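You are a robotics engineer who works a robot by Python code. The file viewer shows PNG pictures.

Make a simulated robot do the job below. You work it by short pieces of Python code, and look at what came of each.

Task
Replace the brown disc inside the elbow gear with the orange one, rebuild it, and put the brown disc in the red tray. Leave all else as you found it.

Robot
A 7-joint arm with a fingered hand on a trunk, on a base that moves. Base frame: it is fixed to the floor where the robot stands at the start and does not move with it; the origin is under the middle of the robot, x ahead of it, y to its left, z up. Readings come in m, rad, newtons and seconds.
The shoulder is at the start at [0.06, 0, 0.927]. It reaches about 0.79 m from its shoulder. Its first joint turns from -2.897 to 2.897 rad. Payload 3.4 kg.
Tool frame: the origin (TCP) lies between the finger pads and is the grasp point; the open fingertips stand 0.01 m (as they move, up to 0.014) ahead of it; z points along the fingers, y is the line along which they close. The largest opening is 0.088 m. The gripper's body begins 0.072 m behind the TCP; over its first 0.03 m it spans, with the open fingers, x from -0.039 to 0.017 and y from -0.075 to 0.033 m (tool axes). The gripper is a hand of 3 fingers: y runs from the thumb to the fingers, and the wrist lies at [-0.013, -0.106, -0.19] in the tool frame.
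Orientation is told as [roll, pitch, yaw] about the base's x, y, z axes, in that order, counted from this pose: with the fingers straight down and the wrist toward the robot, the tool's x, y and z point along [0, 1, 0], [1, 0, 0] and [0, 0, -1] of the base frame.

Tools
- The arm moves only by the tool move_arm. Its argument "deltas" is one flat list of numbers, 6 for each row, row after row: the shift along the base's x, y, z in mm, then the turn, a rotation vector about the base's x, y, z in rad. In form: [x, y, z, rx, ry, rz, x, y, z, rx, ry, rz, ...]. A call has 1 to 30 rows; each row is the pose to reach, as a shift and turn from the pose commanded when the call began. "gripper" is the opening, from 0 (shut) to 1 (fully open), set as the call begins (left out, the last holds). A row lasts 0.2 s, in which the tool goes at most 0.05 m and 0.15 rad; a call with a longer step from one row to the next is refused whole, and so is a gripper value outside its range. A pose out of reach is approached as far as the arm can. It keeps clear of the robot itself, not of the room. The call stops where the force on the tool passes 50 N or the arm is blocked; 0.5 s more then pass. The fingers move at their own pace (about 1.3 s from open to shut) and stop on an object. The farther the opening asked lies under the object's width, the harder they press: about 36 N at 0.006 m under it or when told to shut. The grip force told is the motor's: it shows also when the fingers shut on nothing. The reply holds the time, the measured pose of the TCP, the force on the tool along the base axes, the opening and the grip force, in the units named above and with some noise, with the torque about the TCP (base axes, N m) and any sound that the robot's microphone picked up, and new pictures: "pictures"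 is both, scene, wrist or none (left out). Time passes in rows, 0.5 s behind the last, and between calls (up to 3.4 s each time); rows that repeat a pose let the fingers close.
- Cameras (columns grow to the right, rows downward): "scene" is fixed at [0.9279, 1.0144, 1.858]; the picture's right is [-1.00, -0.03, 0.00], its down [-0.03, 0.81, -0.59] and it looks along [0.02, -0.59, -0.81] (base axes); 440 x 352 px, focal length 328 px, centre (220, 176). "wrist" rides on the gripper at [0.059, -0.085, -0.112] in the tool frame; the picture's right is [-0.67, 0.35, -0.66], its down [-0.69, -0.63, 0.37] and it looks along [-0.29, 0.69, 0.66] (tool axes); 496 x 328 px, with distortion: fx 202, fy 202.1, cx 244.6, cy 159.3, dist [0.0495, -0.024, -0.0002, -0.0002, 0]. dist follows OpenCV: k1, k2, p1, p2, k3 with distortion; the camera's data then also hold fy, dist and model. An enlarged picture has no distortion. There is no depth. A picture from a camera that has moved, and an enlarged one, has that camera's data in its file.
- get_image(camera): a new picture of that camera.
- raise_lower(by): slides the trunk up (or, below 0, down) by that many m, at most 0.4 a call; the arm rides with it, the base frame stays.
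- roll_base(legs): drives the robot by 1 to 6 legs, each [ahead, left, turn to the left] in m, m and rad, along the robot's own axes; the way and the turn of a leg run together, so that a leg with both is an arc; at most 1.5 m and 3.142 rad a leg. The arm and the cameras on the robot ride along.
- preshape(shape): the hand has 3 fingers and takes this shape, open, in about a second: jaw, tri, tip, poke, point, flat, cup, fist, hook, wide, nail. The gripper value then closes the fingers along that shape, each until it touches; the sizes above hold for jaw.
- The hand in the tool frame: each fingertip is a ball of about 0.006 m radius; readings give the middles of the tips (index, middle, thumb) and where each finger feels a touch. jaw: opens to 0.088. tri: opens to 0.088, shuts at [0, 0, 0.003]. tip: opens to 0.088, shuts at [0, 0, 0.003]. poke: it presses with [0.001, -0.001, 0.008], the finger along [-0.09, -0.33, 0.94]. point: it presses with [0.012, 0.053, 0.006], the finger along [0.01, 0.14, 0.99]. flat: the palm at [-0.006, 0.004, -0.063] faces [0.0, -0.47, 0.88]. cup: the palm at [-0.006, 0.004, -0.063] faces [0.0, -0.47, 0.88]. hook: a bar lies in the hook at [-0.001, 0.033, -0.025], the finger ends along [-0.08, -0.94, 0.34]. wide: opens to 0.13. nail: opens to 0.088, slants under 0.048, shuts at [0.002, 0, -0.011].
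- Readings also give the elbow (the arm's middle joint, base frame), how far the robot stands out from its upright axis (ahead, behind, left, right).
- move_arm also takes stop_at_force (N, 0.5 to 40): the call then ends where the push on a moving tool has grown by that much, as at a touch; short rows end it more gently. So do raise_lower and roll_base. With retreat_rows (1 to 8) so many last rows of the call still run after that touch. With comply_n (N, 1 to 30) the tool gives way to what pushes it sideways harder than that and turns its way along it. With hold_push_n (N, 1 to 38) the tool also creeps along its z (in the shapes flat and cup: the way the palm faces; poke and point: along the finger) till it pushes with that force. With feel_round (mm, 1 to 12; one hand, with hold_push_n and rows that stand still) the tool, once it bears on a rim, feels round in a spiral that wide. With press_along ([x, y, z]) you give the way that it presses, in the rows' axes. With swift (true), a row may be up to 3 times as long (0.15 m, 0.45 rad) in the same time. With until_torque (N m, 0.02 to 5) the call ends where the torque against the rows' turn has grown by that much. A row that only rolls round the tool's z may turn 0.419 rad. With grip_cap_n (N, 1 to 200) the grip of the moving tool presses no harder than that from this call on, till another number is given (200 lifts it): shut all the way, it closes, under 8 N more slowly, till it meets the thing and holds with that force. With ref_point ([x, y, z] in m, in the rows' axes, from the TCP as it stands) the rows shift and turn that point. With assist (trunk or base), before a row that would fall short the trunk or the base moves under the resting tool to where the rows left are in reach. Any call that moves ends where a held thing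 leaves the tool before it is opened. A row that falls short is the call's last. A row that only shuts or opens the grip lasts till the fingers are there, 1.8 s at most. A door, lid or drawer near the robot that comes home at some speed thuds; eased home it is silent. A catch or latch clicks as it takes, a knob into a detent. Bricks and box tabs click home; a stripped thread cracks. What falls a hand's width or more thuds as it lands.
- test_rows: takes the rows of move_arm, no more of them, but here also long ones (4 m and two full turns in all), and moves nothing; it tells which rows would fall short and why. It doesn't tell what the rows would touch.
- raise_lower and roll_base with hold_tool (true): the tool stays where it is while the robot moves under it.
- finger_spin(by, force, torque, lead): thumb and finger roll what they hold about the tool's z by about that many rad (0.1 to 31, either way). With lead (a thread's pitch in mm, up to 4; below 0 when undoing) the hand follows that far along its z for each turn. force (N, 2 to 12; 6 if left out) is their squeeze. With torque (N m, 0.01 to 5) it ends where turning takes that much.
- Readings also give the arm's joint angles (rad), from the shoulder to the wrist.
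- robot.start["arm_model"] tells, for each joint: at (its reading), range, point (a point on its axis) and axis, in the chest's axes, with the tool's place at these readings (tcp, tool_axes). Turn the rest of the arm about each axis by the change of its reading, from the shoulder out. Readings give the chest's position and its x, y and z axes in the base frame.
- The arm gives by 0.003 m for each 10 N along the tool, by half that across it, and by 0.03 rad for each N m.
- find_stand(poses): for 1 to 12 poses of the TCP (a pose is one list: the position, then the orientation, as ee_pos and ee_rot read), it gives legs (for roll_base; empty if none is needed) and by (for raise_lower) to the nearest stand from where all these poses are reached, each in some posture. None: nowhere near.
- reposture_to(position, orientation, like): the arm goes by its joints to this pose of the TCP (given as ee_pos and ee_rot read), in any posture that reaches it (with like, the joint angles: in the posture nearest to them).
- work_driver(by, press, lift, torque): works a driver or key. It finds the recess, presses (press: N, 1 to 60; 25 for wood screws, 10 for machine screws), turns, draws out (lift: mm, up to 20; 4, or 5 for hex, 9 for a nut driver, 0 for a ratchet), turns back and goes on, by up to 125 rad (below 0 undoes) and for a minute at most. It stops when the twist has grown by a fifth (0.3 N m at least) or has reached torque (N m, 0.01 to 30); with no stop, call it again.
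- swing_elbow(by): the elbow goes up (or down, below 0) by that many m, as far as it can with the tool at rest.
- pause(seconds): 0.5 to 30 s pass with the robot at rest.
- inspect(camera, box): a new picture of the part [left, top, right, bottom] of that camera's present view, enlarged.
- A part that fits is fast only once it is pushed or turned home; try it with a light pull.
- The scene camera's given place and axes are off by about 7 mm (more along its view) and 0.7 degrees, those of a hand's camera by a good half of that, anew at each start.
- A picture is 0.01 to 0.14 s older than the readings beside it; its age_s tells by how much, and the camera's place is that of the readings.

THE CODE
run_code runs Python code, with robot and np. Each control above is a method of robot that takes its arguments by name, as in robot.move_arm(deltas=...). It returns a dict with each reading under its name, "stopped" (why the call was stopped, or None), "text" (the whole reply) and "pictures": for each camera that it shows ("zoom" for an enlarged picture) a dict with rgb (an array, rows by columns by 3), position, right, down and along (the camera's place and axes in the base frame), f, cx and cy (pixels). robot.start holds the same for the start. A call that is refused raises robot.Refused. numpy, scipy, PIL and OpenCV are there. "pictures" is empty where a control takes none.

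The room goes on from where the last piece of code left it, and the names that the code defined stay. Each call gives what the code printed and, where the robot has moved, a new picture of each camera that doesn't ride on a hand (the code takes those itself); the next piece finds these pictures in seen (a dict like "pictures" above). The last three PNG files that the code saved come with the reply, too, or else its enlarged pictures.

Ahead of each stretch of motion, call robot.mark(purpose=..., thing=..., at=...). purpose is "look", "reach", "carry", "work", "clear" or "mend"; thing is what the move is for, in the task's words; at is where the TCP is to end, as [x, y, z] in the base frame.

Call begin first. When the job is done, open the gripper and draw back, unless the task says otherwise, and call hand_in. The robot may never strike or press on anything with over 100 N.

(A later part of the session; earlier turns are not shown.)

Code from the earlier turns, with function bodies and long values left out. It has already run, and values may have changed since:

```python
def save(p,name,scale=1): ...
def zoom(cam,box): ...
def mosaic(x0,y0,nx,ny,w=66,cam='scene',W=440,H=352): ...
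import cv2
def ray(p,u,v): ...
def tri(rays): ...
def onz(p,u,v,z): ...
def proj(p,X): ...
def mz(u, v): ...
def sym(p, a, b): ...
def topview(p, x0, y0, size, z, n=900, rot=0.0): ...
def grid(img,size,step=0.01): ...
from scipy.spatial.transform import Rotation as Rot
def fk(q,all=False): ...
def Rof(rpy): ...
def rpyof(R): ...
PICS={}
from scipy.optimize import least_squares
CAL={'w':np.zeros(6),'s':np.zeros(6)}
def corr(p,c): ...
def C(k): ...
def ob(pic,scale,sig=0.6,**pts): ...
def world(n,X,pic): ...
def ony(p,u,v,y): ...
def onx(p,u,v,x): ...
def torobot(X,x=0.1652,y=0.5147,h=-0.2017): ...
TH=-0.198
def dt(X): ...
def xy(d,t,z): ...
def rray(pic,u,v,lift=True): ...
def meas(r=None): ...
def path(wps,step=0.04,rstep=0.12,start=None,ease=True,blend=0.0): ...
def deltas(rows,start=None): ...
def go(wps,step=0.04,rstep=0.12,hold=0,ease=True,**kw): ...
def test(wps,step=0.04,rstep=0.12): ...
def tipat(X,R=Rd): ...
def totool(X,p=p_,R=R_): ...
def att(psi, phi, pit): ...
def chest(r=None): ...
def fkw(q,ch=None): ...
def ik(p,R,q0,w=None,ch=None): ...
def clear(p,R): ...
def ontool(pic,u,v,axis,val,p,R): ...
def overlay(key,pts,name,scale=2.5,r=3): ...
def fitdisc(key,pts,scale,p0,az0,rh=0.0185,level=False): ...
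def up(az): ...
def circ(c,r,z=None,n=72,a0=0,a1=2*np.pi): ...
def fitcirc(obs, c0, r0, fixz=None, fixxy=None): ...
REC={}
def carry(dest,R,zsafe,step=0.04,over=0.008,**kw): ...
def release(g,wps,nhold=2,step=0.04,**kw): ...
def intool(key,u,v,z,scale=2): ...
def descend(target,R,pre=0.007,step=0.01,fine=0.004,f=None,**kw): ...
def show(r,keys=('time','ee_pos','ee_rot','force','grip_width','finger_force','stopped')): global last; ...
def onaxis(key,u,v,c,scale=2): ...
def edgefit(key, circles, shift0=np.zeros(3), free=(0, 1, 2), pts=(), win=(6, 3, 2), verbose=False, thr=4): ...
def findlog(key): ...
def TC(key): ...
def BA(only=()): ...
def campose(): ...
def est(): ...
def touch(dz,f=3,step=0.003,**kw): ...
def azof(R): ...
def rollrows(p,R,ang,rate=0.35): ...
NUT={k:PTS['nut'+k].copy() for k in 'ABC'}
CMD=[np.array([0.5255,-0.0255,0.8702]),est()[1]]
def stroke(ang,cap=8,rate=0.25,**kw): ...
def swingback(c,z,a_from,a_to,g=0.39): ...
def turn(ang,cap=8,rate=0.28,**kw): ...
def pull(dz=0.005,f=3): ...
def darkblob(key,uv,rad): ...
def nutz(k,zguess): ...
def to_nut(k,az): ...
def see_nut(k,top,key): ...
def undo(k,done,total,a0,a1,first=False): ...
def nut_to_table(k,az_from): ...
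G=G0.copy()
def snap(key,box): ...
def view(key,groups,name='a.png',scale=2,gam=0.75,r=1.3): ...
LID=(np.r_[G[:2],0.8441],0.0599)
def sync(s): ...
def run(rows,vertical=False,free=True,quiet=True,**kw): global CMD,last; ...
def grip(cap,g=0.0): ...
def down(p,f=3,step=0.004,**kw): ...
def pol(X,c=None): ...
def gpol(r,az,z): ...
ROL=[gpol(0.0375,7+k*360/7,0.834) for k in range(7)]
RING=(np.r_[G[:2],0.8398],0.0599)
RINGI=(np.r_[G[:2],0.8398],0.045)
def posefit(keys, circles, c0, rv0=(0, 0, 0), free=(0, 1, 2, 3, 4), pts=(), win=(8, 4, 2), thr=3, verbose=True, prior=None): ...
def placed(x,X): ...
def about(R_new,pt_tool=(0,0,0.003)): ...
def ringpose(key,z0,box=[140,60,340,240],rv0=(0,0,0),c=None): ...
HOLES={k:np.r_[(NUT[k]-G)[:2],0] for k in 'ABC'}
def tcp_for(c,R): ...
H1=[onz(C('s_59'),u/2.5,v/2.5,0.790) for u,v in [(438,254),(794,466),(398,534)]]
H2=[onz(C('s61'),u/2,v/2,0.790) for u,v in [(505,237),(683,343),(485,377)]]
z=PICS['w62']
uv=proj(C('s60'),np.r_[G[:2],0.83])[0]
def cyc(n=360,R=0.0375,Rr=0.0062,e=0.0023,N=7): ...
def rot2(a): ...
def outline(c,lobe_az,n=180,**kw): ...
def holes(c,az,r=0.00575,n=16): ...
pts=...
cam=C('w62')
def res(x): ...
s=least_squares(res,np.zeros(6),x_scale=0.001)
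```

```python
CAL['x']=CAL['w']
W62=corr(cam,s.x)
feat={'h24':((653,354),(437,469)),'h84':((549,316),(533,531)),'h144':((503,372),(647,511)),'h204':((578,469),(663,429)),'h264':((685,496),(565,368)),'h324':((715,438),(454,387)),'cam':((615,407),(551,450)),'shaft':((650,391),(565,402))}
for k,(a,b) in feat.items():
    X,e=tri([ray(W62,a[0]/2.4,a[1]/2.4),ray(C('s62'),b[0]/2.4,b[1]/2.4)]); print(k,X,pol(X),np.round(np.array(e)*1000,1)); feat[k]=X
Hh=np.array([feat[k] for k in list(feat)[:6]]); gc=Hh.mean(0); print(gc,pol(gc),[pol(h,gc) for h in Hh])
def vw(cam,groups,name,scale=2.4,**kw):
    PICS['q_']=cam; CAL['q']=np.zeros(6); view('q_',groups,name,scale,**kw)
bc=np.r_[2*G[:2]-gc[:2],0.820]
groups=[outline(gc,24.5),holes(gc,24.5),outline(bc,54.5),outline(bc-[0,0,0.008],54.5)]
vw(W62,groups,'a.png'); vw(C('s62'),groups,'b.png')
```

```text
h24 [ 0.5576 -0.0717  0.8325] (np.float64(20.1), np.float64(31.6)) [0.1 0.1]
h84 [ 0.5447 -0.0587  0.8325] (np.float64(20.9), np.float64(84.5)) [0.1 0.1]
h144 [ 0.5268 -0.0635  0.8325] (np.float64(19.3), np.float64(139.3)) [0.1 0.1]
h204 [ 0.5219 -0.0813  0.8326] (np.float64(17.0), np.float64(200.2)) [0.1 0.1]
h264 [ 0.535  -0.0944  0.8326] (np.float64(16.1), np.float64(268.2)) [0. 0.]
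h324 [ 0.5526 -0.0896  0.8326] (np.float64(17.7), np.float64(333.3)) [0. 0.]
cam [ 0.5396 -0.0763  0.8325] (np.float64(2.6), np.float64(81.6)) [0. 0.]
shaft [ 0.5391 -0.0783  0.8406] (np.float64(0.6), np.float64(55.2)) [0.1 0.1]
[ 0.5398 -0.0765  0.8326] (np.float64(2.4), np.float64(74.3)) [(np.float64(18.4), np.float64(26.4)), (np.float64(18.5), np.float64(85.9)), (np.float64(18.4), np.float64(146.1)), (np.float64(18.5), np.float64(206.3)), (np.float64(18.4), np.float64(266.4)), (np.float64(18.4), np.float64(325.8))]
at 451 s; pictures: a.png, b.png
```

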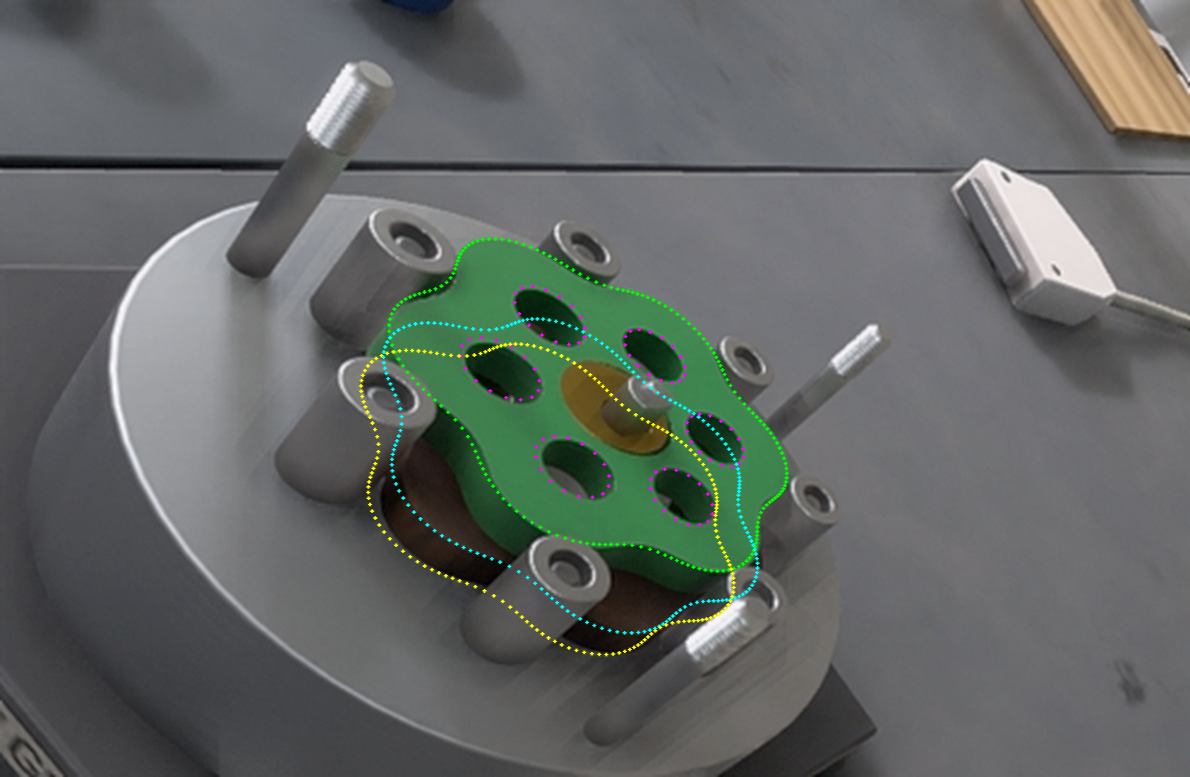

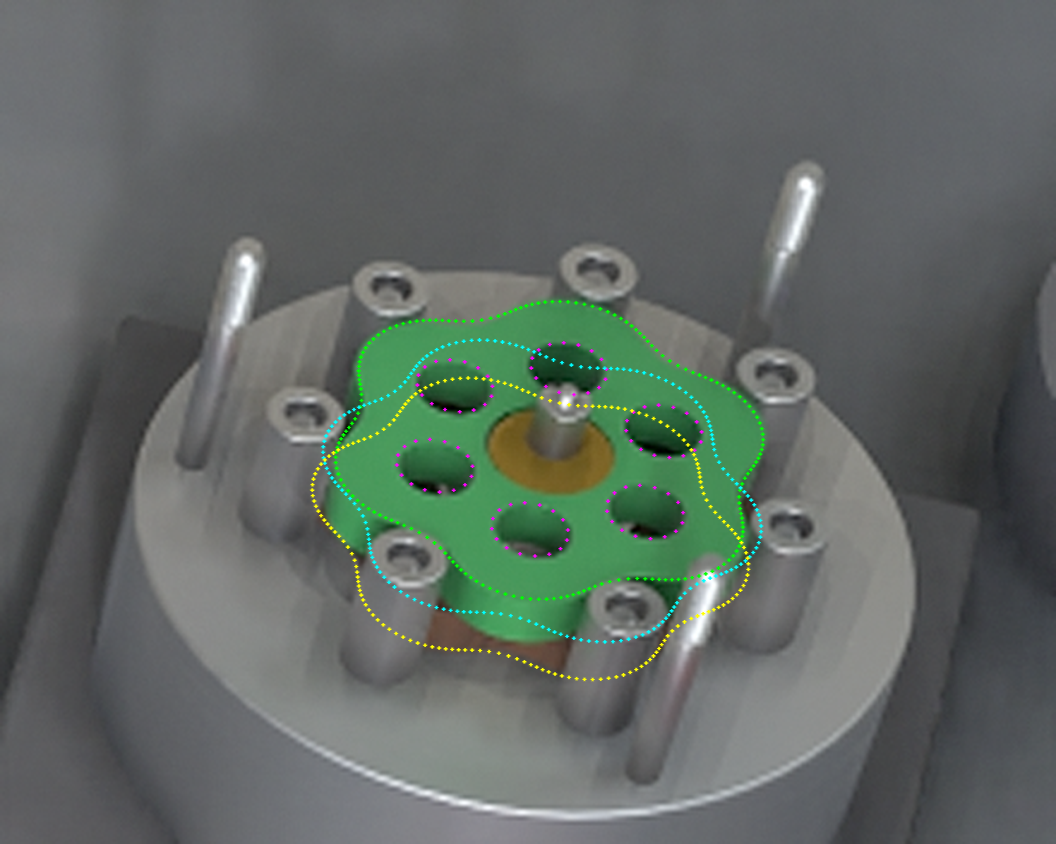

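```python
GC=gc.copy(); GAZ=26.1
def pinches(c,lobe,rols=ROL,studs=NUT,ri=0.0055,rt=0.0073,openx=0.004,top=12):
    P,Nn=cyc(720); Rm=rot2(lobe+np.degrees(TH)); P=P@Rm.T+c[:2]; Nn=Nn@Rm.T
    RO=np.array([r[:2] for r in rols]); ST=np.array([v[:2] for v in studs.values()])
    I=P+ri*Nn; T=P+rt*Nn; out=[]
    ci=np.linalg.norm(I[:,None]-RO,axis=2).min(1)-0.0058-ri; ct=np.linalg.norm(T[:,None]-RO,axis=2).min(1)-0.0058-rt
    for i in np.where(ci>0.001)[0]:
        for j in np.where(ct>0.001)[0]:
            u=I[i]-T[j]; L=np.linalg.norm(u)
            if L<0.06: continue
            u/=L; a=np.degrees(np.arcsin(np.cross(u,Nn[i]))); b=np.degrees(np.arcsin(np.cross(-u,Nn[j])))
            Io=I[i]+openx*u; To=T[j]-openx*u
            cio=min(ci[i],np.linalg.norm(Io-RO,axis=1).min()-0.0058-ri); cto=min(ct[j],np.linalg.norm(To-RO,axis=1).min()-0.0058-rt)
            si=np.linalg.norm(Io-ST,axis=1).min()-0.003-ri; st=np.linalg.norm(To-ST,axis=1).min()-0.003-rt
            off=np.cross(u,c[:2]-T[j])
            az=(np.degrees(np.arctan2(u[1],u[0])-TH)+90)%360-90
            out.append((az,a,b,cio*1000,cto*1000,si*1000,st*1000,off*1000,(L-ri-rt)*1000,*((P[i]+P[j])/2),pol(np.r_[I[i],0])[1],pol(np.r_[T[j],0])[1]))
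    out=np.array(out); sc=np.abs(out[:,1])/10+np.abs(out[:,2])/10-np.minimum(out[:,3],4)*0.8-np.minimum(out[:,4],3)*1.5+np.abs(out[:,7])/5
    seen_=set(); res=[]
    for k in np.argsort(sc):
        key=(round((out[k,11]-33)/51.43)%7,round((out[k,12]-33)/51.43)%7)
        if key in seen_: continue
        seen_.add(key); res.append(out[k]); print('sc %.1f az %.1f wedge %.0f %.0f clr i %.1f t %.1f stud i %.1f t %.1f off %.1f width %.1f mid %.4f %.4f gaps %.0f %.0f'%(sc[k],*out[k]))
        if len(res)>=top: break
    return res
import warnings; warnings.filterwarnings('ignore')
PG=pinches(GC,GAZ,top=14); print()
BC=np.r_[2*np.array([0.5389,-0.0786])-GC[:2],0.8205]
PB=pinches(BC,GAZ+30,top=14)
```

```text
sc -5.5 az -4.2 wedge -0 -0 clr i 3.9 t 3.4 stud i 4.1 t 28.4 off 10.3 width 61.7 mid 0.5371 -0.0865 gaps 344 188
sc -5.5 az 225.3 wedge -1 -4 clr i 3.9 t 3.3 stud i 7.4 t 26.1 off -8.2 width 60.7 mid 0.5460 -0.0820 gaps 238 36
sc -5.4 az 174.8 wedge -1 -2 clr i 4.7 t 3.1 stud i 30.0 t 1.3 off -10.6 width 61.6 mid 0.5370 -0.0866 gaps 188 343
sc -5.0 az 46.5 wedge -4 -6 clr i 4.1 t 3.0 stud i 27.9 t 3.7 off 8.4 width 60.8 mid 0.5463 -0.0825 gaps 36 239
sc -4.9 az 122.1 wedge 2 7 clr i 4.1 t 3.0 stud i 8.7 t 35.4 off -9.1 width 61.3 mid 0.5305 -0.0788 gaps 133 290
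sc -4.8 az -57.0 wedge 8 3 clr i 4.1 t 3.2 stud i 37.0 t 6.7 off 9.0 width 61.1 mid 0.5307 -0.0787 gaps 291 133
sc -3.8 az -32.0 wedge 17 -12 clr i 3.9 t 3.3 stud i 7.8 t 12.1 off -4.8 width 65.9 mid 0.5419 -0.0741 gaps 339 138
sc -3.8 az 149.3 wedge -12 17 clr i 3.9 t 3.3 stud i 14.7 t 4.5 off 4.9 width 65.8 mid 0.5418 -0.0740 gaps 139 340
sc -3.6 az 199.8 wedge -23 8 clr i 4.0 t 3.1 stud i 27.6 t 19.6 off 5.0 width 65.3 mid 0.5397 -0.0731 gaps 189 29
sc -3.5 az 19.1 wedge 8 -22 clr i 4.2 t 3.0 stud i 21.2 t 26.4 off -5.2 width 65.2 mid 0.5397 -0.0731 gaps 29 188
sc -3.5 az 250.1 wedge -22 5 clr i 4.0 t 3.1 stud i 7.7 t 19.2 off 7.4 width 61.0 mid 0.5357 -0.0717 gaps 237 80
sc -2.9 az 70.1 wedge 3 -29 clr i 3.8 t 3.1 stud i 21.1 t 4.2 off -6.8 width 61.5 mid 0.5364 -0.0727 gaps 80 238
sc -2.8 az -82.8 wedge 31 -6 clr i 4.1 t 3.2 stud i 34.3 t 11.5 off -5.9 width 63.4 mid 0.5440 -0.0758 gaps 289 88
sc -2.8 az 98.2 wedge -5 30 clr i 3.8 t 3.0 stud i 13.0 t 33.2 off 6.0 width 63.4 mid 0.5437 -0.0759 gaps 88 289

sc -5.8 az 96.7 wedge 0 3 clr i 4.6 t 3.2 stud i 18.0 t 33.3 off 7.8 width 60.7 mid 0.5455 -0.0833 gaps 84 287
sc -5.8 az -83.8 wedge 2 2 clr i 4.1 t 3.0 stud i 34.3 t 15.4 off -7.7 width 60.7 mid 0.5455 -0.0833 gaps 286 84
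sc -5.5 az -32.9 wedge -0 2 clr i 4.2 t 3.2 stud i 7.6 t 10.5 off -9.9 width 61.6 mid 0.5452 -0.0736 gaps 339 135
sc -5.4 az 147.3 wedge 2 1 clr i 4.2 t 3.0 stud i 12.5 t 4.9 off 10.1 width 61.6 mid 0.5453 -0.0735 gaps 134 339
sc -4.9 az 200.4 wedge -2 -7 clr i 4.2 t 3.1 stud i 27.5 t 21.2 off 9.3 width 61.3 mid 0.5354 -0.0713 gaps 189 32
sc -4.8 az 19.5 wedge -8 -3 clr i 4.2 t 3.2 stud i 22.8 t 26.3 off -9.2 width 61.2 mid 0.5354 -0.0716 gaps 32 189
sc -3.9 az 72.5 wedge 14 -7 clr i 3.8 t 3.1 stud i 18.2 t -0.7 off -8.1 width 60.7 mid 0.5307 -0.0792 gaps 86 242
sc -3.6 az -5.5 wedge -18 13 clr i 4.0 t 3.1 stud i 3.2 t 31.3 off 5.0 width 65.8 mid 0.5369 -0.0839 gaps 344 184
sc -3.6 az 173.8 wedge 13 -17 clr i 4.1 t 3.0 stud i 32.8 t 0.4 off -5.1 width 65.8 mid 0.5369 -0.0839 gaps 184 344
sc -3.1 az 252.5 wedge -5 25 clr i 3.8 t 3.0 stud i 2.4 t 16.9 off 7.5 width 61.0 mid 0.5321 -0.0795 gaps 242 84
sc -3.1 az 45.6 wedge -30 5 clr i 3.9 t 3.0 stud i 26.3 t -4.8 off 5.5 width 63.9 mid 0.5395 -0.0843 gaps 35 235
sc -3.0 az 122.5 wedge 25 -9 clr i 3.9 t 3.2 stud i 10.6 t 38.9 off -5.6 width 64.9 mid 0.5347 -0.0825 gaps 134 293
sc -3.0 az 224.6 wedge 6 -29 clr i 4.1 t 3.2 stud i -1.2 t 23.6 off -6.0 width 63.5 mid 0.5395 -0.0844 gaps 235 33
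sc -2.9 az -56.1 wedge -9 25 clr i 3.8 t 3.2 stud i 39.5 t 8.9 off 5.8 width 64.7 mid 0.5347 -0.0826 gaps 294 135
at 451 s; pictures: none, as the robot has not moved
```

```python
pg=[p for p in PG if abs(p[0]-122)<3][0]; RG=up(pg[0]); MG=np.array([pg[9],pg[10]]); print(pg)
wps=[(np.r_[(CMD[0][:2]*0.25+MG*0.75),0.895],up(95)),(np.r_[MG,0.872],RG)]
test(wps)
for nm,uv in {'far right':(65,297),'near right':(390,368),'near left':(335,595),'far left':(2,520)}.items():
    print(nm,dt(onz(C('s61'),uv[0]/2,uv[1]/2,0.772)))
```

```text
[122.0552   2.1244   7.2549   4.1189   3.047    8.7347  35.3764  -9.1213  61.2542   0.5305  -0.0788 132.7    290.3   ]
18 every row is in reach
fingertips at the last pose, as now bent (base frame): [[0.529, -0.086, 0.871], [0.538, -0.08, 0.912], [0.533, -0.073, 0.872]]
far right [ 0.6057 -0.051   0.772 ]
near right [ 0.4667 -0.0376  0.772 ]
near left [0.4833 0.1004 0.772 ]
far left [0.6191 0.0885 0.772 ]
at 451 s; pictures: scene
```

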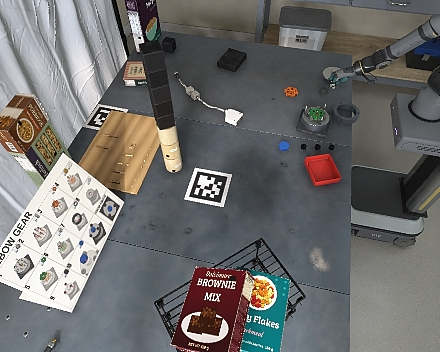

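```python
robot.mark(purpose='reach',thing='green disc of the elbow gear',at=[*MG,0.826])
r=go(wps,rstep=0.14,gripper=0.79,grip_cap_n=10)
print(r['text'])
snap('w63',[150,90,350,270])
RT=[np.vstack([circ(np.r_[r_[:2],0.834],0.0058,n=12) for r_ in ROL]),outline(GC,GAZ),holes(GC,GAZ)]
view('w63',RT,'a.png',scale=2.4)
PICS['s63']=zoom('scene',[int(uv0) for uv0 in (286,70,356,126)]); save(PICS['s63'],'b.png',2.4)
w=robot.get_image(camera='wrist')['pictures']['wrist']; save(w,'c.png',2)
```

```text
t 454.5 F [-0.2, 0.6, -0.3] w 0.0705 f 0.1 at [ 0.5317 -0.0802  0.8713] dev [ 1.2 -1.3 -0.7]  []
time: 454.5
ee_pos: [0.5305, -0.0811, 0.871]
ee_rot: [0.011, 0.004, 1.928]
force: [-0.2, 0.6, -0.3]
torque: [-0.02, 0.0, 0.02]
grip_width: 0.0705
finger_force: 0.1
shape: tip
fingertips: [[0.0001, 0.0401, 0.0041], [-0.0073, -0.0034, -0.0398], [0.0007, -0.0419, 0.0031]]
joint angles: [-0.269, 0.925, -0.51, 1.183, -2.271, -1.63, 0.693]
elbow: [0.3084, -0.0643, 1.164]
joints allow a turn about the tool's z of: [2.443, -4.014]
trunk travel left (down, up): [-0.503, 0.087]
robot x, y, heading: [0.0247, -0.0588, -0.19]
stands out: [0.627, 0.261, 0.27, 0.266]
chest position: [0.0221, -0.0517, 1.0309]
chest axes: [[0.9822, -0.1877, -0.0001], [0.1877, 0.9822, -0.0006], [0.0002, 0.0006, 1.0]]
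stops so far: 1, the hardest at 76 N
at 454 s; pictures: scene, a.png, b.png, c.png
```

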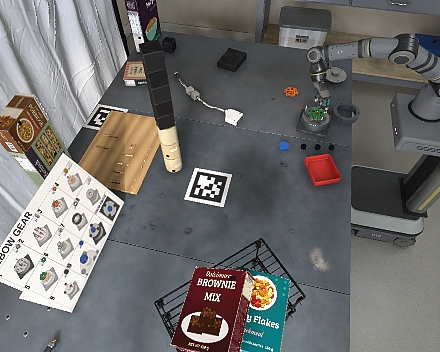

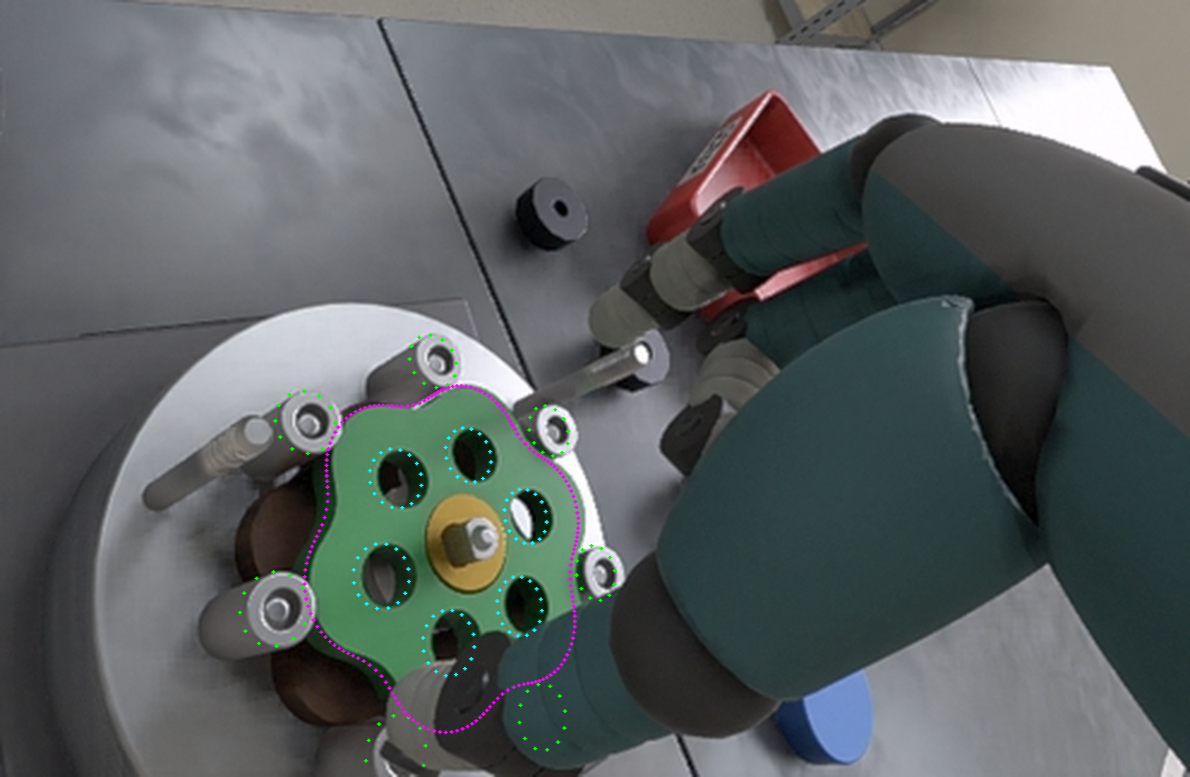

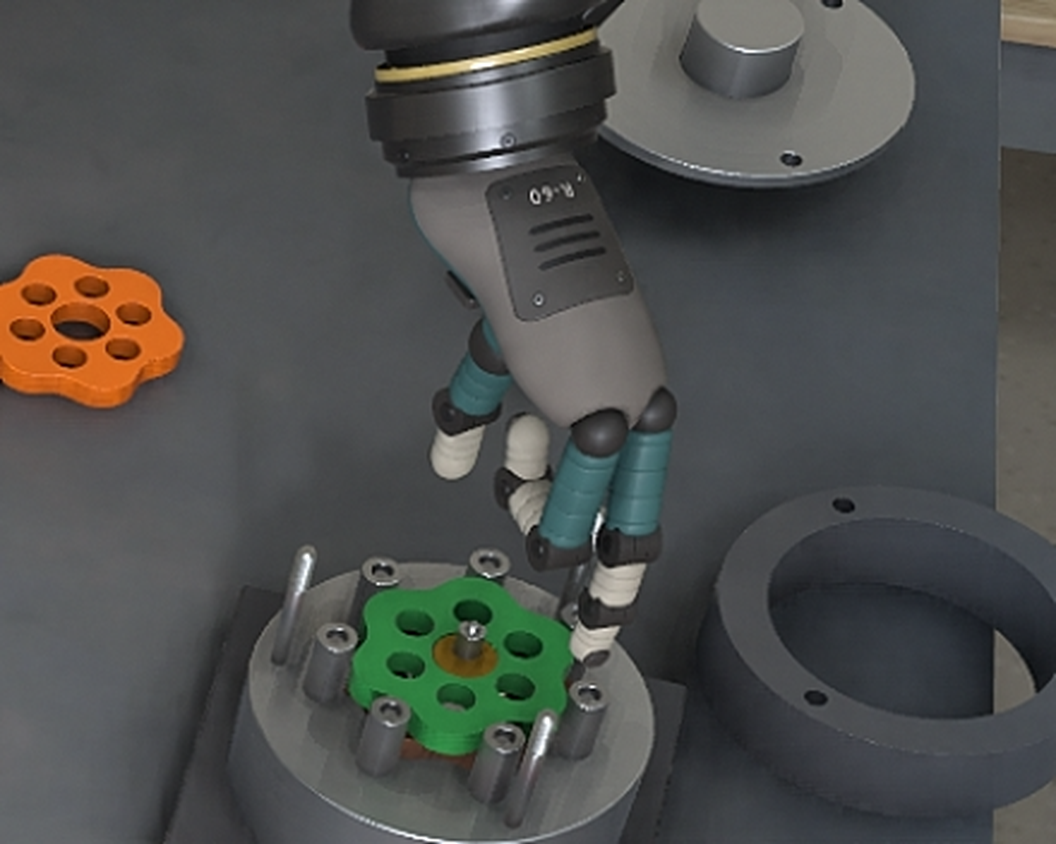

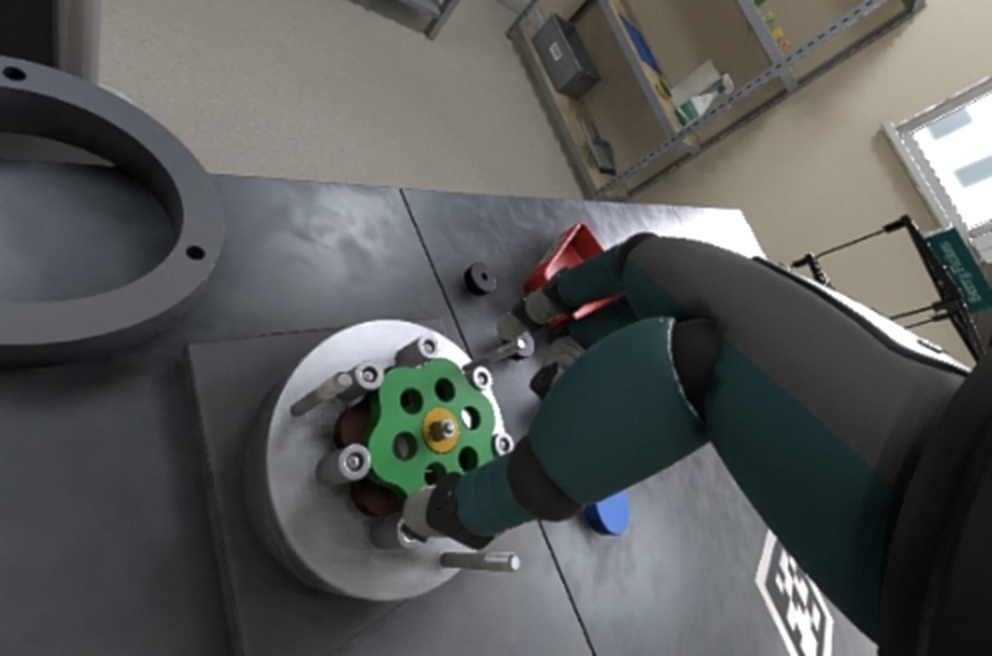

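```python
def curvefit(keys,curves,c0,rv0=(0,0,0),free=(0,1,2,5),win=(8,4,2),thr=3,verbose=True,prior=None,masks=None,pts=()):
    # curves: dense polylines (Nx3, part frame, axes = base axes at rv=0); masks[key]: function(uv)->keep
    if isinstance(keys,str): keys=[keys]
    x=np.r_[c0,rv0].astype(float); free=list(free); x00=x.copy()
    W=lambda x,X: x[:3]+Rot.from_rotvec(x[3:]).apply(X)
    cams={k:C(k) for k in keys}; gs={k:cv2.GaussianBlur(np.asarray(cams[k]['rgb']).astype(np.float32),(0,0),0.8) for k in keys}
    for w in win:
        D={}
        for key in keys:
            cam=cams[key]; g=gs[key]; M=[];T=[];N=[]
            for X in (curves[key] if isinstance(curves,dict) else curves):
                uv=proj(cam,W(x,X)); t=np.gradient(uv,axis=0); t/=np.linalg.norm(t,axis=1)[:,None]; n=np.c_[-t[:,1],t[:,0]]
                k=np.arange(-w,w+.01,0.25)
                for i in range(len(X)):
                    if masks and key in masks and not masks[key](uv[i]): continue
                    q=uv[i]+k[:,None]*n[i]-0.5
                    if q.min()<1 or q[:,0].max()>g.shape[1]-2 or q[:,1].max()>g.shape[0]-2: continue
                    v=cv2.remap(g,q[:,0].astype(np.float32)[None],q[:,1].astype(np.float32)[None],cv2.INTER_LINEAR)[0]
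                    gr=np.linalg.norm(v[4:]-v[:-4],axis=1); j=gr.argmax()
                    if gr[j]<thr or j==0 or j==len(gr)-1: continue
                    M.append(X[i]);T.append(uv[i]+k[j+2]*n[i]);N.append(n[i])
            D[key]=[np.array(a) for a in (M,T,N)]
        def res(y):
            xx=x.copy(); xx[free]=y; out=[]
            for k,(M,T,N) in D.items():
                if len(M): out+=list(((proj(cams[k],W(xx,M))-T)*N).sum(1))
            for pp in pts: out+=list(3*(proj(cams[pp[2] if len(pp)>2 else keys[0]],W(xx,np.array(pp[0],float)))[0]-pp[1]))
            if prior is not None: out+=list((xx-x00)/np.array(prior))
            return np.array(out)
        f=least_squares(res,x[free],loss='soft_l1',f_scale=0.4,x_scale=np.array([.001]*3+[.01]*3)[free]); x[free]=f.x
    if verbose: print(keys,'n',len(f.fun),'med',np.median(np.abs(f.fun)).round(2),'c',x[:3].round(4),'dc mm',((x-x00)[:3]*1000).round(2),'rv deg',np.degrees(x[3:]).round(2))
    return x
O3=np.zeros(3)
def disc_curves(lobe,hole_az=None,centre=False):
    hole_az=lobe if hole_az is None else hole_az
    H=holes(O3,hole_az,r=0.0055,n=20).reshape(6,20,3)
    return [outline(O3,lobe,n=150)]+list(H)+([circ(O3,0.0095,n=30)] if centre else [])
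def polymask(poly,scale):
    P=(np.array(poly,np.float32)/scale).reshape(-1,1,2)
    return lambda uv: cv2.pointPolygonTest(P,(float(uv[0]),float(uv[1])),False)<0
x=curvefit('s62',disc_curves(GAZ),GC,free=(0,1,5))
GC=x[:3].copy(); GAZ+=np.degrees(x[5]); print(GC,GAZ,pol(GC))
thumb=polymask([(380,700),(430,650),(480,625),(600,590),(680,470),(1190,400),(1190,777),(380,777)],2.4)
x=curvefit('w63',disc_curves(GAZ),GC,free=(0,1,2),masks={'w63':thumb})
x6=curvefit('w63',disc_curves(GAZ),GC,free=(0,1,2,5),masks={'w63':thumb})
view('w63',[placed(x,np.vstack(disc_curves(GAZ))),np.vstack([circ(np.r_[r_[:2],0.834]+x[:3]-GC,0.0058,n=12) for r_ in ROL])],'a.png',scale=2.4,r=1)
print(CMD[0])
```

```text
['s62'] n 235 med 0.52 c [ 0.5397 -0.0762  0.8326] dc mm [-0.05  0.37  0.  ] rv deg [ 0.   0.  -0.1]
[ 0.5397 -0.0762  0.8326] 26.001140509927875 (np.float64(2.7), np.float64(78.9))
['w63'] n 194 med 0.38 c [ 0.5404 -0.0762  0.8341] dc mm [ 0.65 -0.03  1.54] rv deg [0. 0. 0.]
['w63'] n 195 med 0.35 c [ 0.5404 -0.0761  0.834 ] dc mm [0.67 0.1  1.4 ] rv deg [0.   0.   0.39]
[ 0.5311 -0.0795  0.8717]
at 454 s; pictures: a.png
```

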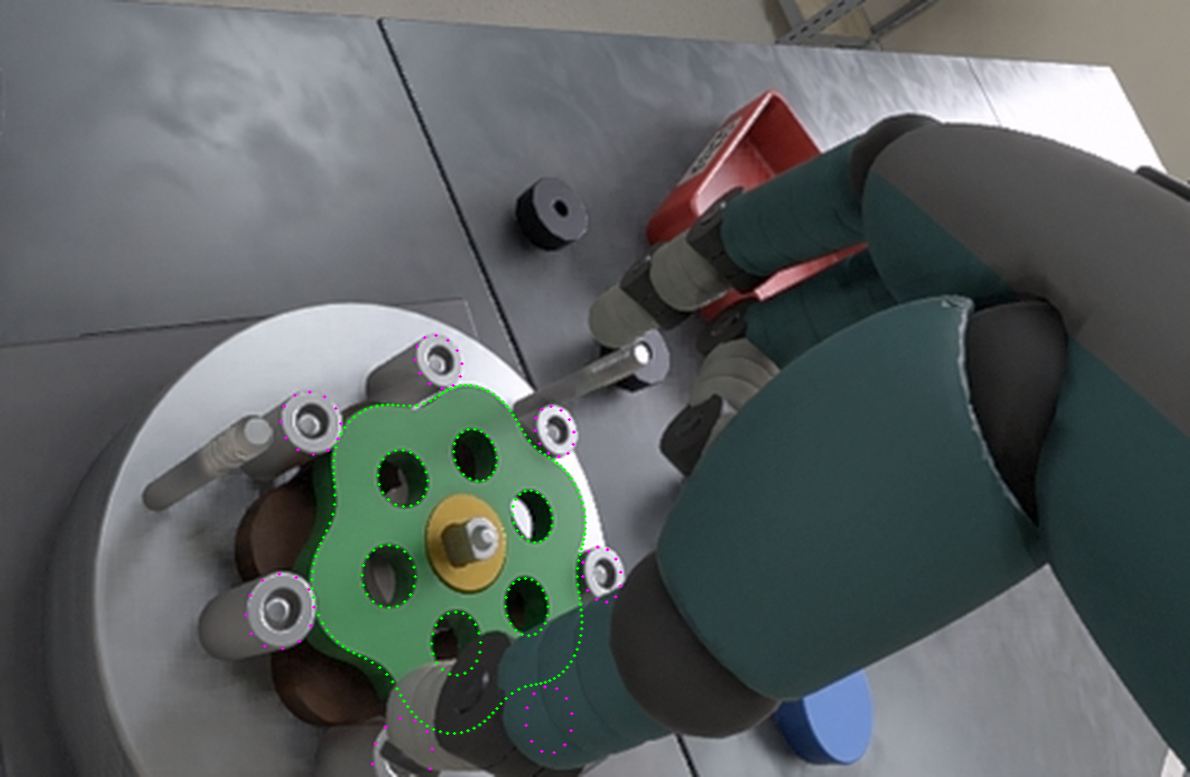

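```python
sync(x[:3]-GC)
MG=MG+np.array([0,0.0002])
r=go([(np.r_[MG,0.862],RG),(np.r_[MG,0.848],RG)],step=0.012,ease=False,free=False)
r=down(np.r_[MG,0.8328],f=3,step=0.005,free=False)
snap('w64',[170,70,370,250])
view('w64',[placed(np.r_[GC,0,0,0],np.vstack(disc_curves(GAZ)))],'a.png',scale=2.4,r=1)
PICS['s64']=zoom('scene',[298,92,338,124]); save(PICS['s64'],'b.png',2.4)
print(r['text'])
```

```text
t 455.6 F [0.8, -0.2, 0.2] w 0.0705 f 0.1 at [ 0.5334 -0.0795  0.8499] dev [ 2.9 -0.9  1.9]  []
  t 456.8 F [0.0, -0.2, -0.4] w 0.0705 f 0.1 at [ 0.531  -0.0792  0.8334] dev [ 0.5 -0.5  0.6]  []
time: 456.8
ee_pos: [0.5298, -0.0801, 0.8337]
ee_rot: [0.002, 0.003, 1.934]
force: [0.0, -0.2, -0.4]
torque: [-0.02, -0.03, -0.01]
grip_width: 0.0705
finger_force: 0.1
shape: tip
fingertips: [[0.0001, 0.0401, 0.0041], [-0.0073, -0.0034, -0.0398], [0.0007, -0.0419, 0.0031]]
joint angles: [-0.264, 0.986, -0.494, 1.203, -2.25, -1.566, 0.641]
elbow: [0.3155, -0.0637, 1.1487]
joints allow a turn about the tool's z of: [5.061, -4.014]
trunk travel left (down, up): [-0.503, 0.087]
robot x, y, heading: [0.0247, -0.0588, -0.19]
stands out: [0.626, 0.261, 0.27, 0.266]
chest position: [0.0221, -0.0517, 1.0308]
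chest axes: [[0.9822, -0.1877, -0.0001], [0.1877, 0.9822, -0.0006], [0.0002, 0.0006, 1.0]]
stops so far: 1, the hardest at 76 N
at 457 s; pictures: scene, a.png, b.png
```

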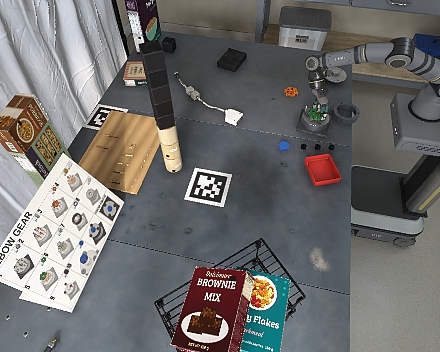

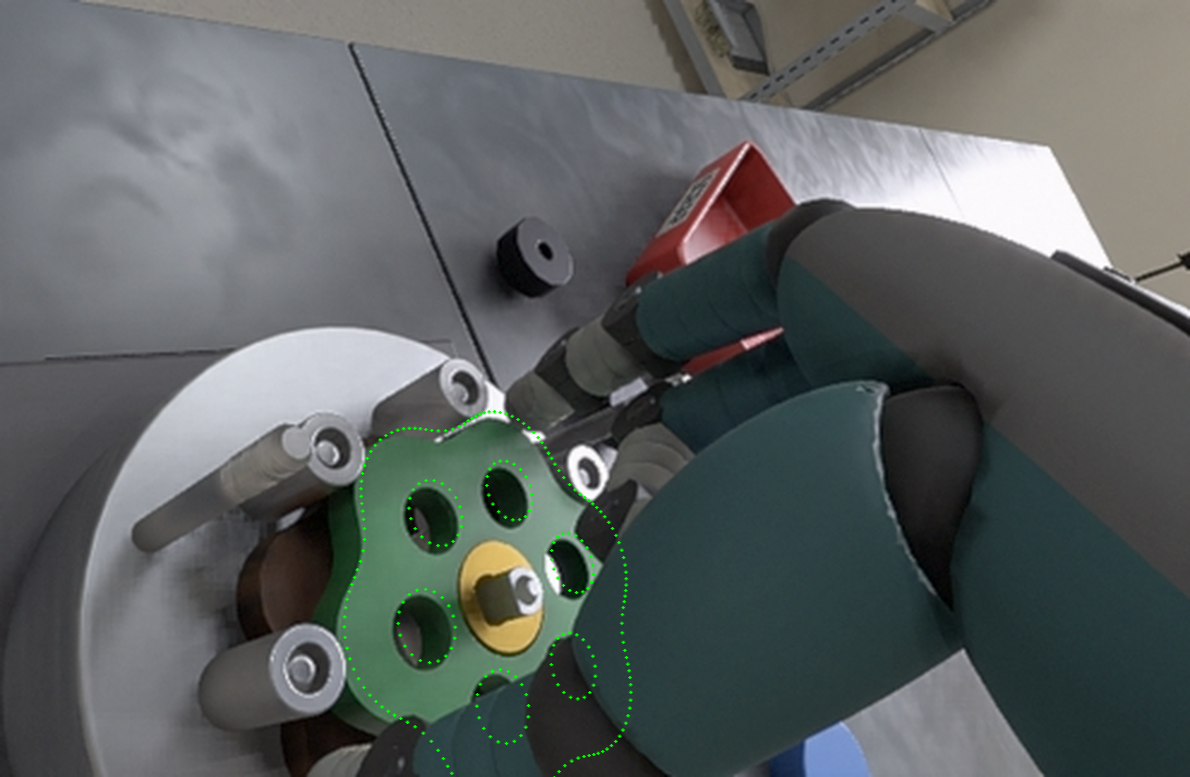

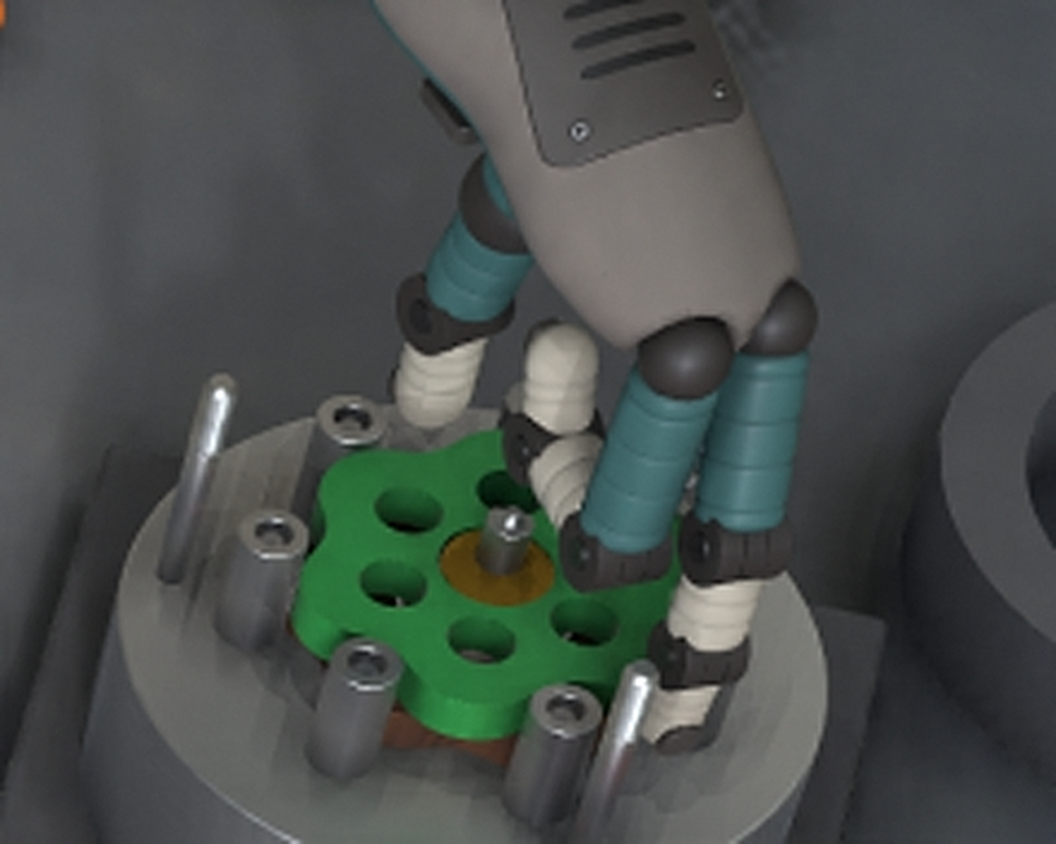

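```python
m64=polymask([(300,760),(400,710),(530,660),(565,620),(595,570),(560,520),(620,440),(1190,300),(1190,777),(300,777)],2.4)
x=curvefit('w64',disc_curves(GAZ),GC,free=(0,1,2),masks={'w64':m64})
x=curvefit('w64',disc_curves(GAZ),GC,free=(0,1,2,5),masks={'w64':m64})
# fingertips in the scene picture
tips=np.array(last['fingertips'])
for sft in (np.zeros(3),):
    X=CMD[0]+tips@CMD[1].T
    print(X)
view('s64',[X[[0,2]],circ(X[0],0.0055,n=12),circ(X[2],0.0073,n=12)],'b.png',scale=2.4)
```

```text
['w64'] n 133 med 0.31 c [ 0.5405 -0.077   0.8315] dc mm [ 0.76 -0.88 -1.04] rv deg [0. 0. 0.]
['w64'] n 134 med 0.33 c [ 0.5405 -0.077   0.8315] dc mm [ 0.76 -0.87 -1.04] rv deg [ 0.    0.   -0.05]
[[ 0.5162 -0.0412  0.8287]
 [ 0.5385 -0.0792  0.8726]
 [ 0.5447 -0.1181  0.8297]]
at 457 s; pictures: b.png
```

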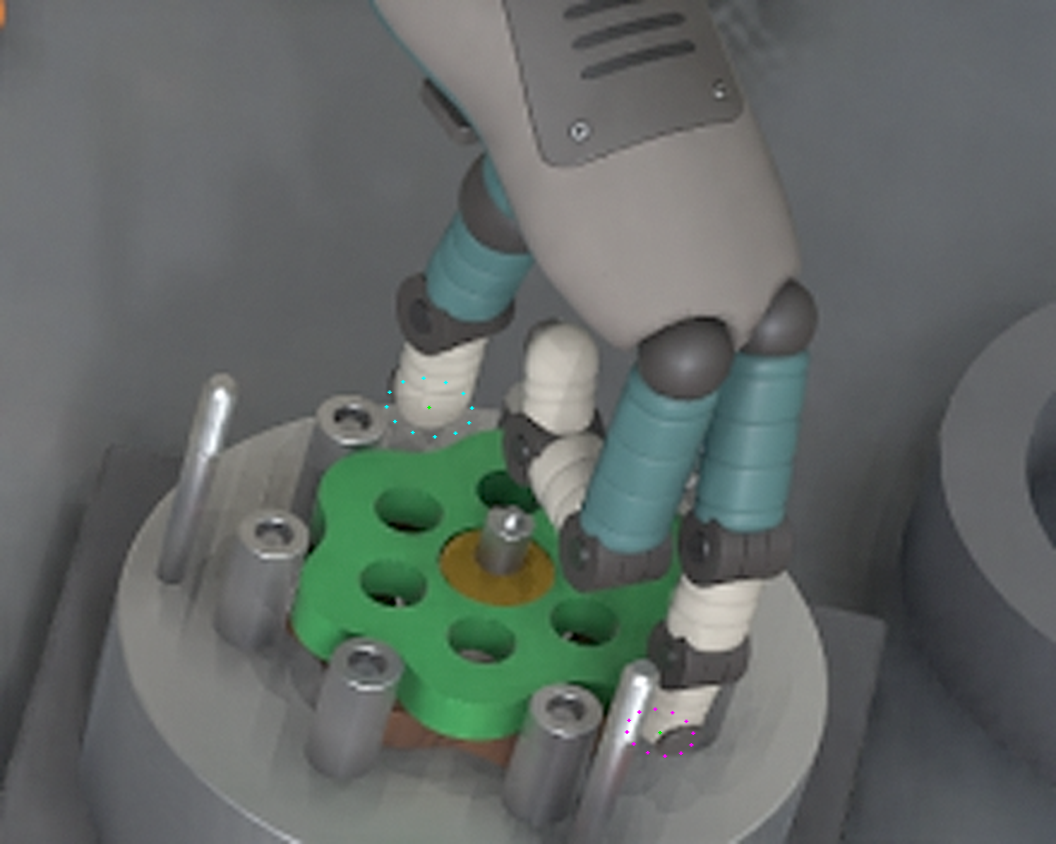

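```python
sync(np.array([0.0003,-0.0004,-0.0014]))
r=down(np.r_[MG,0.8328],f=3,step=0.005,free=False)
r=grip(10)
REC['green_grasp']=[CMD[0].copy(),CMD[1].copy()]
robot.mark(purpose='carry',thing='green disc of the elbow gear',at=list(xy(0.55,-0.125,0.770)))
r=run(path([(CMD[0]+[0,0,0.016],CMD[1])],0.004,ease=False),vertical=True,stop_at_force=4,free=False)
print(r['text'])
snap('w65',[170,100,370,280]); view('w65',[],'a.png',scale=2.4)
PICS['s65']=zoom('scene',[298,92,338,124]); save(PICS['s65'],'b.png',2.4)
```

```text
t 457.4 F [0.2, 0.7, 0.1] w 0.0705 f 0.1 at [ 0.5324 -0.0782  0.8322] dev [ 1.9  0.5 -0.6]  []
  t 459.1 F [-1.0, 1.8, 0.0] w 0.0564 f 9.7 at [ 0.5322 -0.0779  0.8322] dev [ 1.7  0.8 -0.6]  ['mean force: [-0.37, 0.51, -0.01]']
    ['fingertips: [[-0.0001, 0.0348, 0.0028], [-0.0074, -0.0035, -0.0453], [0.0006, -0.0342, 0.0036]]', 'touch: [[-0.0007, 0.032, 0.0036], -, [-0.0006, -0.0297, 0.0032]]']
  t 460.6 F [1.0, -0.6, -0.5] w 0.0575 f 9.9 at [ 0.5335 -0.0782  0.8485] dev [ 3.   0.5 -0.3]  []
time: 460.6
ee_pos: [0.5328, -0.0797, 0.8478]
ee_rot: [0.002, 0.003, 1.933]
force: [1.0, -0.6, -0.5]
torque: [-0.01, -0.03, 0.02]
grip_width: 0.0575
finger_force: 9.9
shape: tip
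fingertips: [[-0.0014, 0.0339, 0.0027], [-0.0078, -0.0022, -0.049], [0.0002, -0.0349, 0.0026]]
touch: [[-0.0013, 0.031, 0.0029], -, [0.0002, -0.0307, 0.0025]]
joint angles: [-0.267, 0.965, -0.499, 1.189, -2.255, -1.592, 0.663]
elbow: [0.3116, -0.062, 1.1538]
joints allow a turn about the tool's z of: [2.094, -4.014]
trunk travel left (down, up): [-0.503, 0.087]
robot x, y, heading: [0.0247, -0.0588, -0.19]
stands out: [0.628, 0.261, 0.27, 0.266]
chest position: [0.0221, -0.0517, 1.0308]
chest axes: [[0.9822, -0.1878, -0.0001], [0.1878, 0.9822, -0.0006], [0.0002, 0.0006, 1.0]]
stops so far: 1, the hardest at 76 N
at 461 s; pictures: scene, a.png, b.png
```

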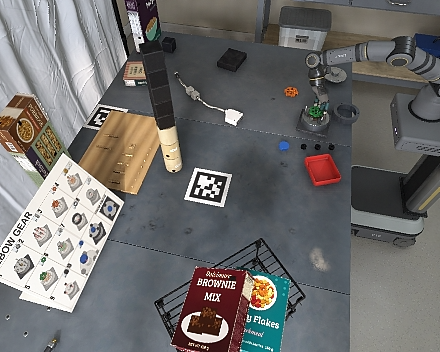

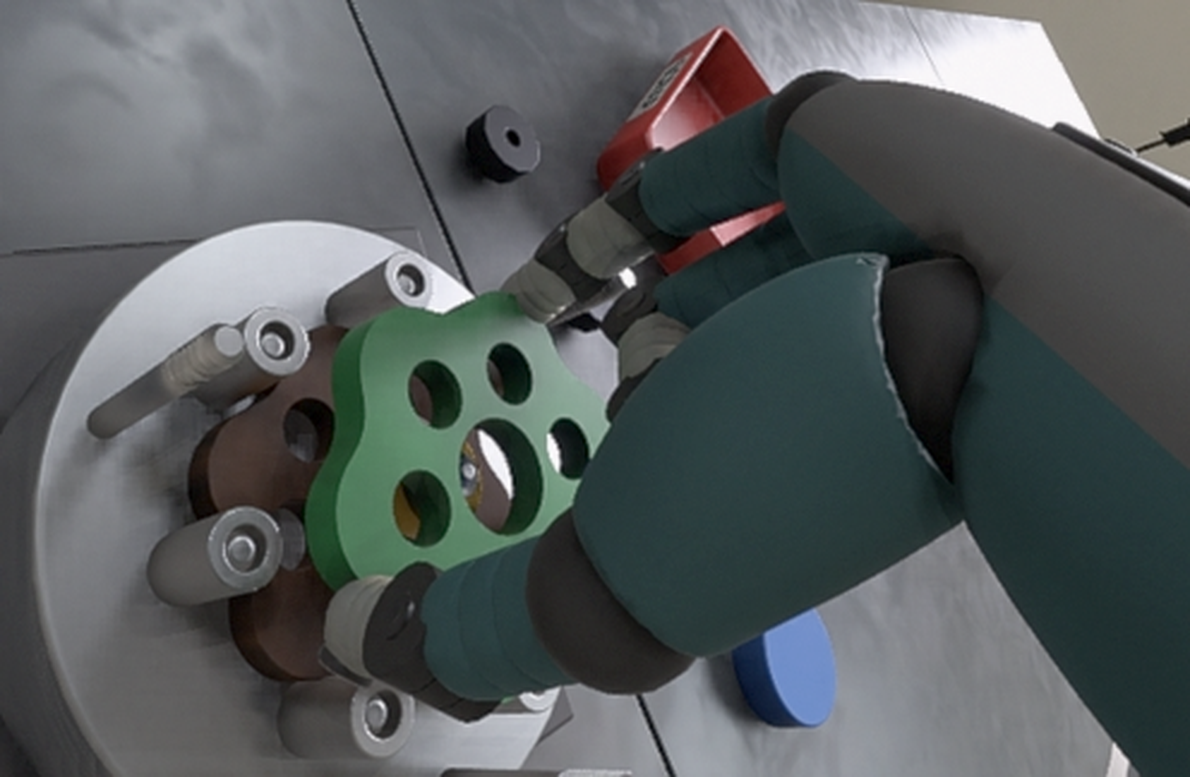

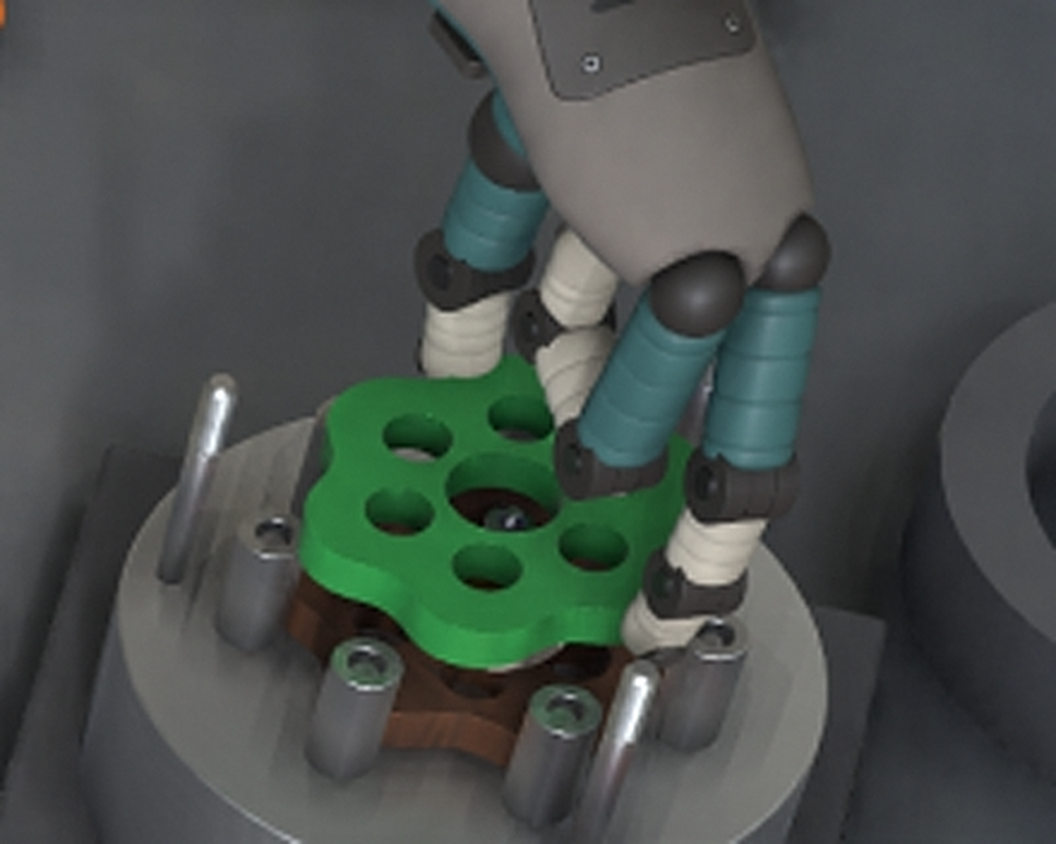

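```python
m65=polymask([(320,600),(420,560),(530,530),(575,500),(605,420),(545,330),(500,290),(600,200),(1190,200),(1190,777),(320,777)],2.4)
ms65=polymask([(525,350),(540,400),(560,490),(680,500),(670,570),(620,620),(625,670),(900,700),(900,200),(525,200)],2.4)
c0=GC+[0,0,0.016]
x1=curvefit('w65',disc_curves(GAZ,centre=True),c0,free=(0,1,2,3,4,5),masks={'w65':m65})
x2=curvefit(['w65','s65'],disc_curves(GAZ,centre=True),x1[:3],x1[3:],free=(0,1,2,3,4,5),masks={'w65':m65,'s65':ms65})
print('in hand',CMD[1].T@(x1[:3]-CMD[0]),np.degrees(CMD[1].T@x1[3:]), np.degrees(CMD[1].T@x2[3:]))
view('w65',[placed(x1,np.vstack(disc_curves(GAZ,centre=True)))],'a.png',scale=2.4,r=1)
view('s65',[placed(x2,np.vstack(disc_curves(GAZ,centre=True)))],'b.png',scale=2.4,r=1)
```

```text
['w65'] n 159 med 0.45 c [ 0.5406 -0.0791  0.8495] dc mm [ 0.89 -2.96  0.94] rv deg [-0.56  2.26 -1.48]
['w65', 's65'] n 322 med 0.48 c [ 0.5412 -0.0776  0.8478] dc mm [ 0.62  1.49 -1.71] rv deg [-0.34  2.75 -1.48]
in hand [-0.0093 -0.004  -0.0007] [-0.2738  2.3075  1.4786] [-0.6551  2.6873  1.4768]
at 461 s; pictures: a.png, b.png
```

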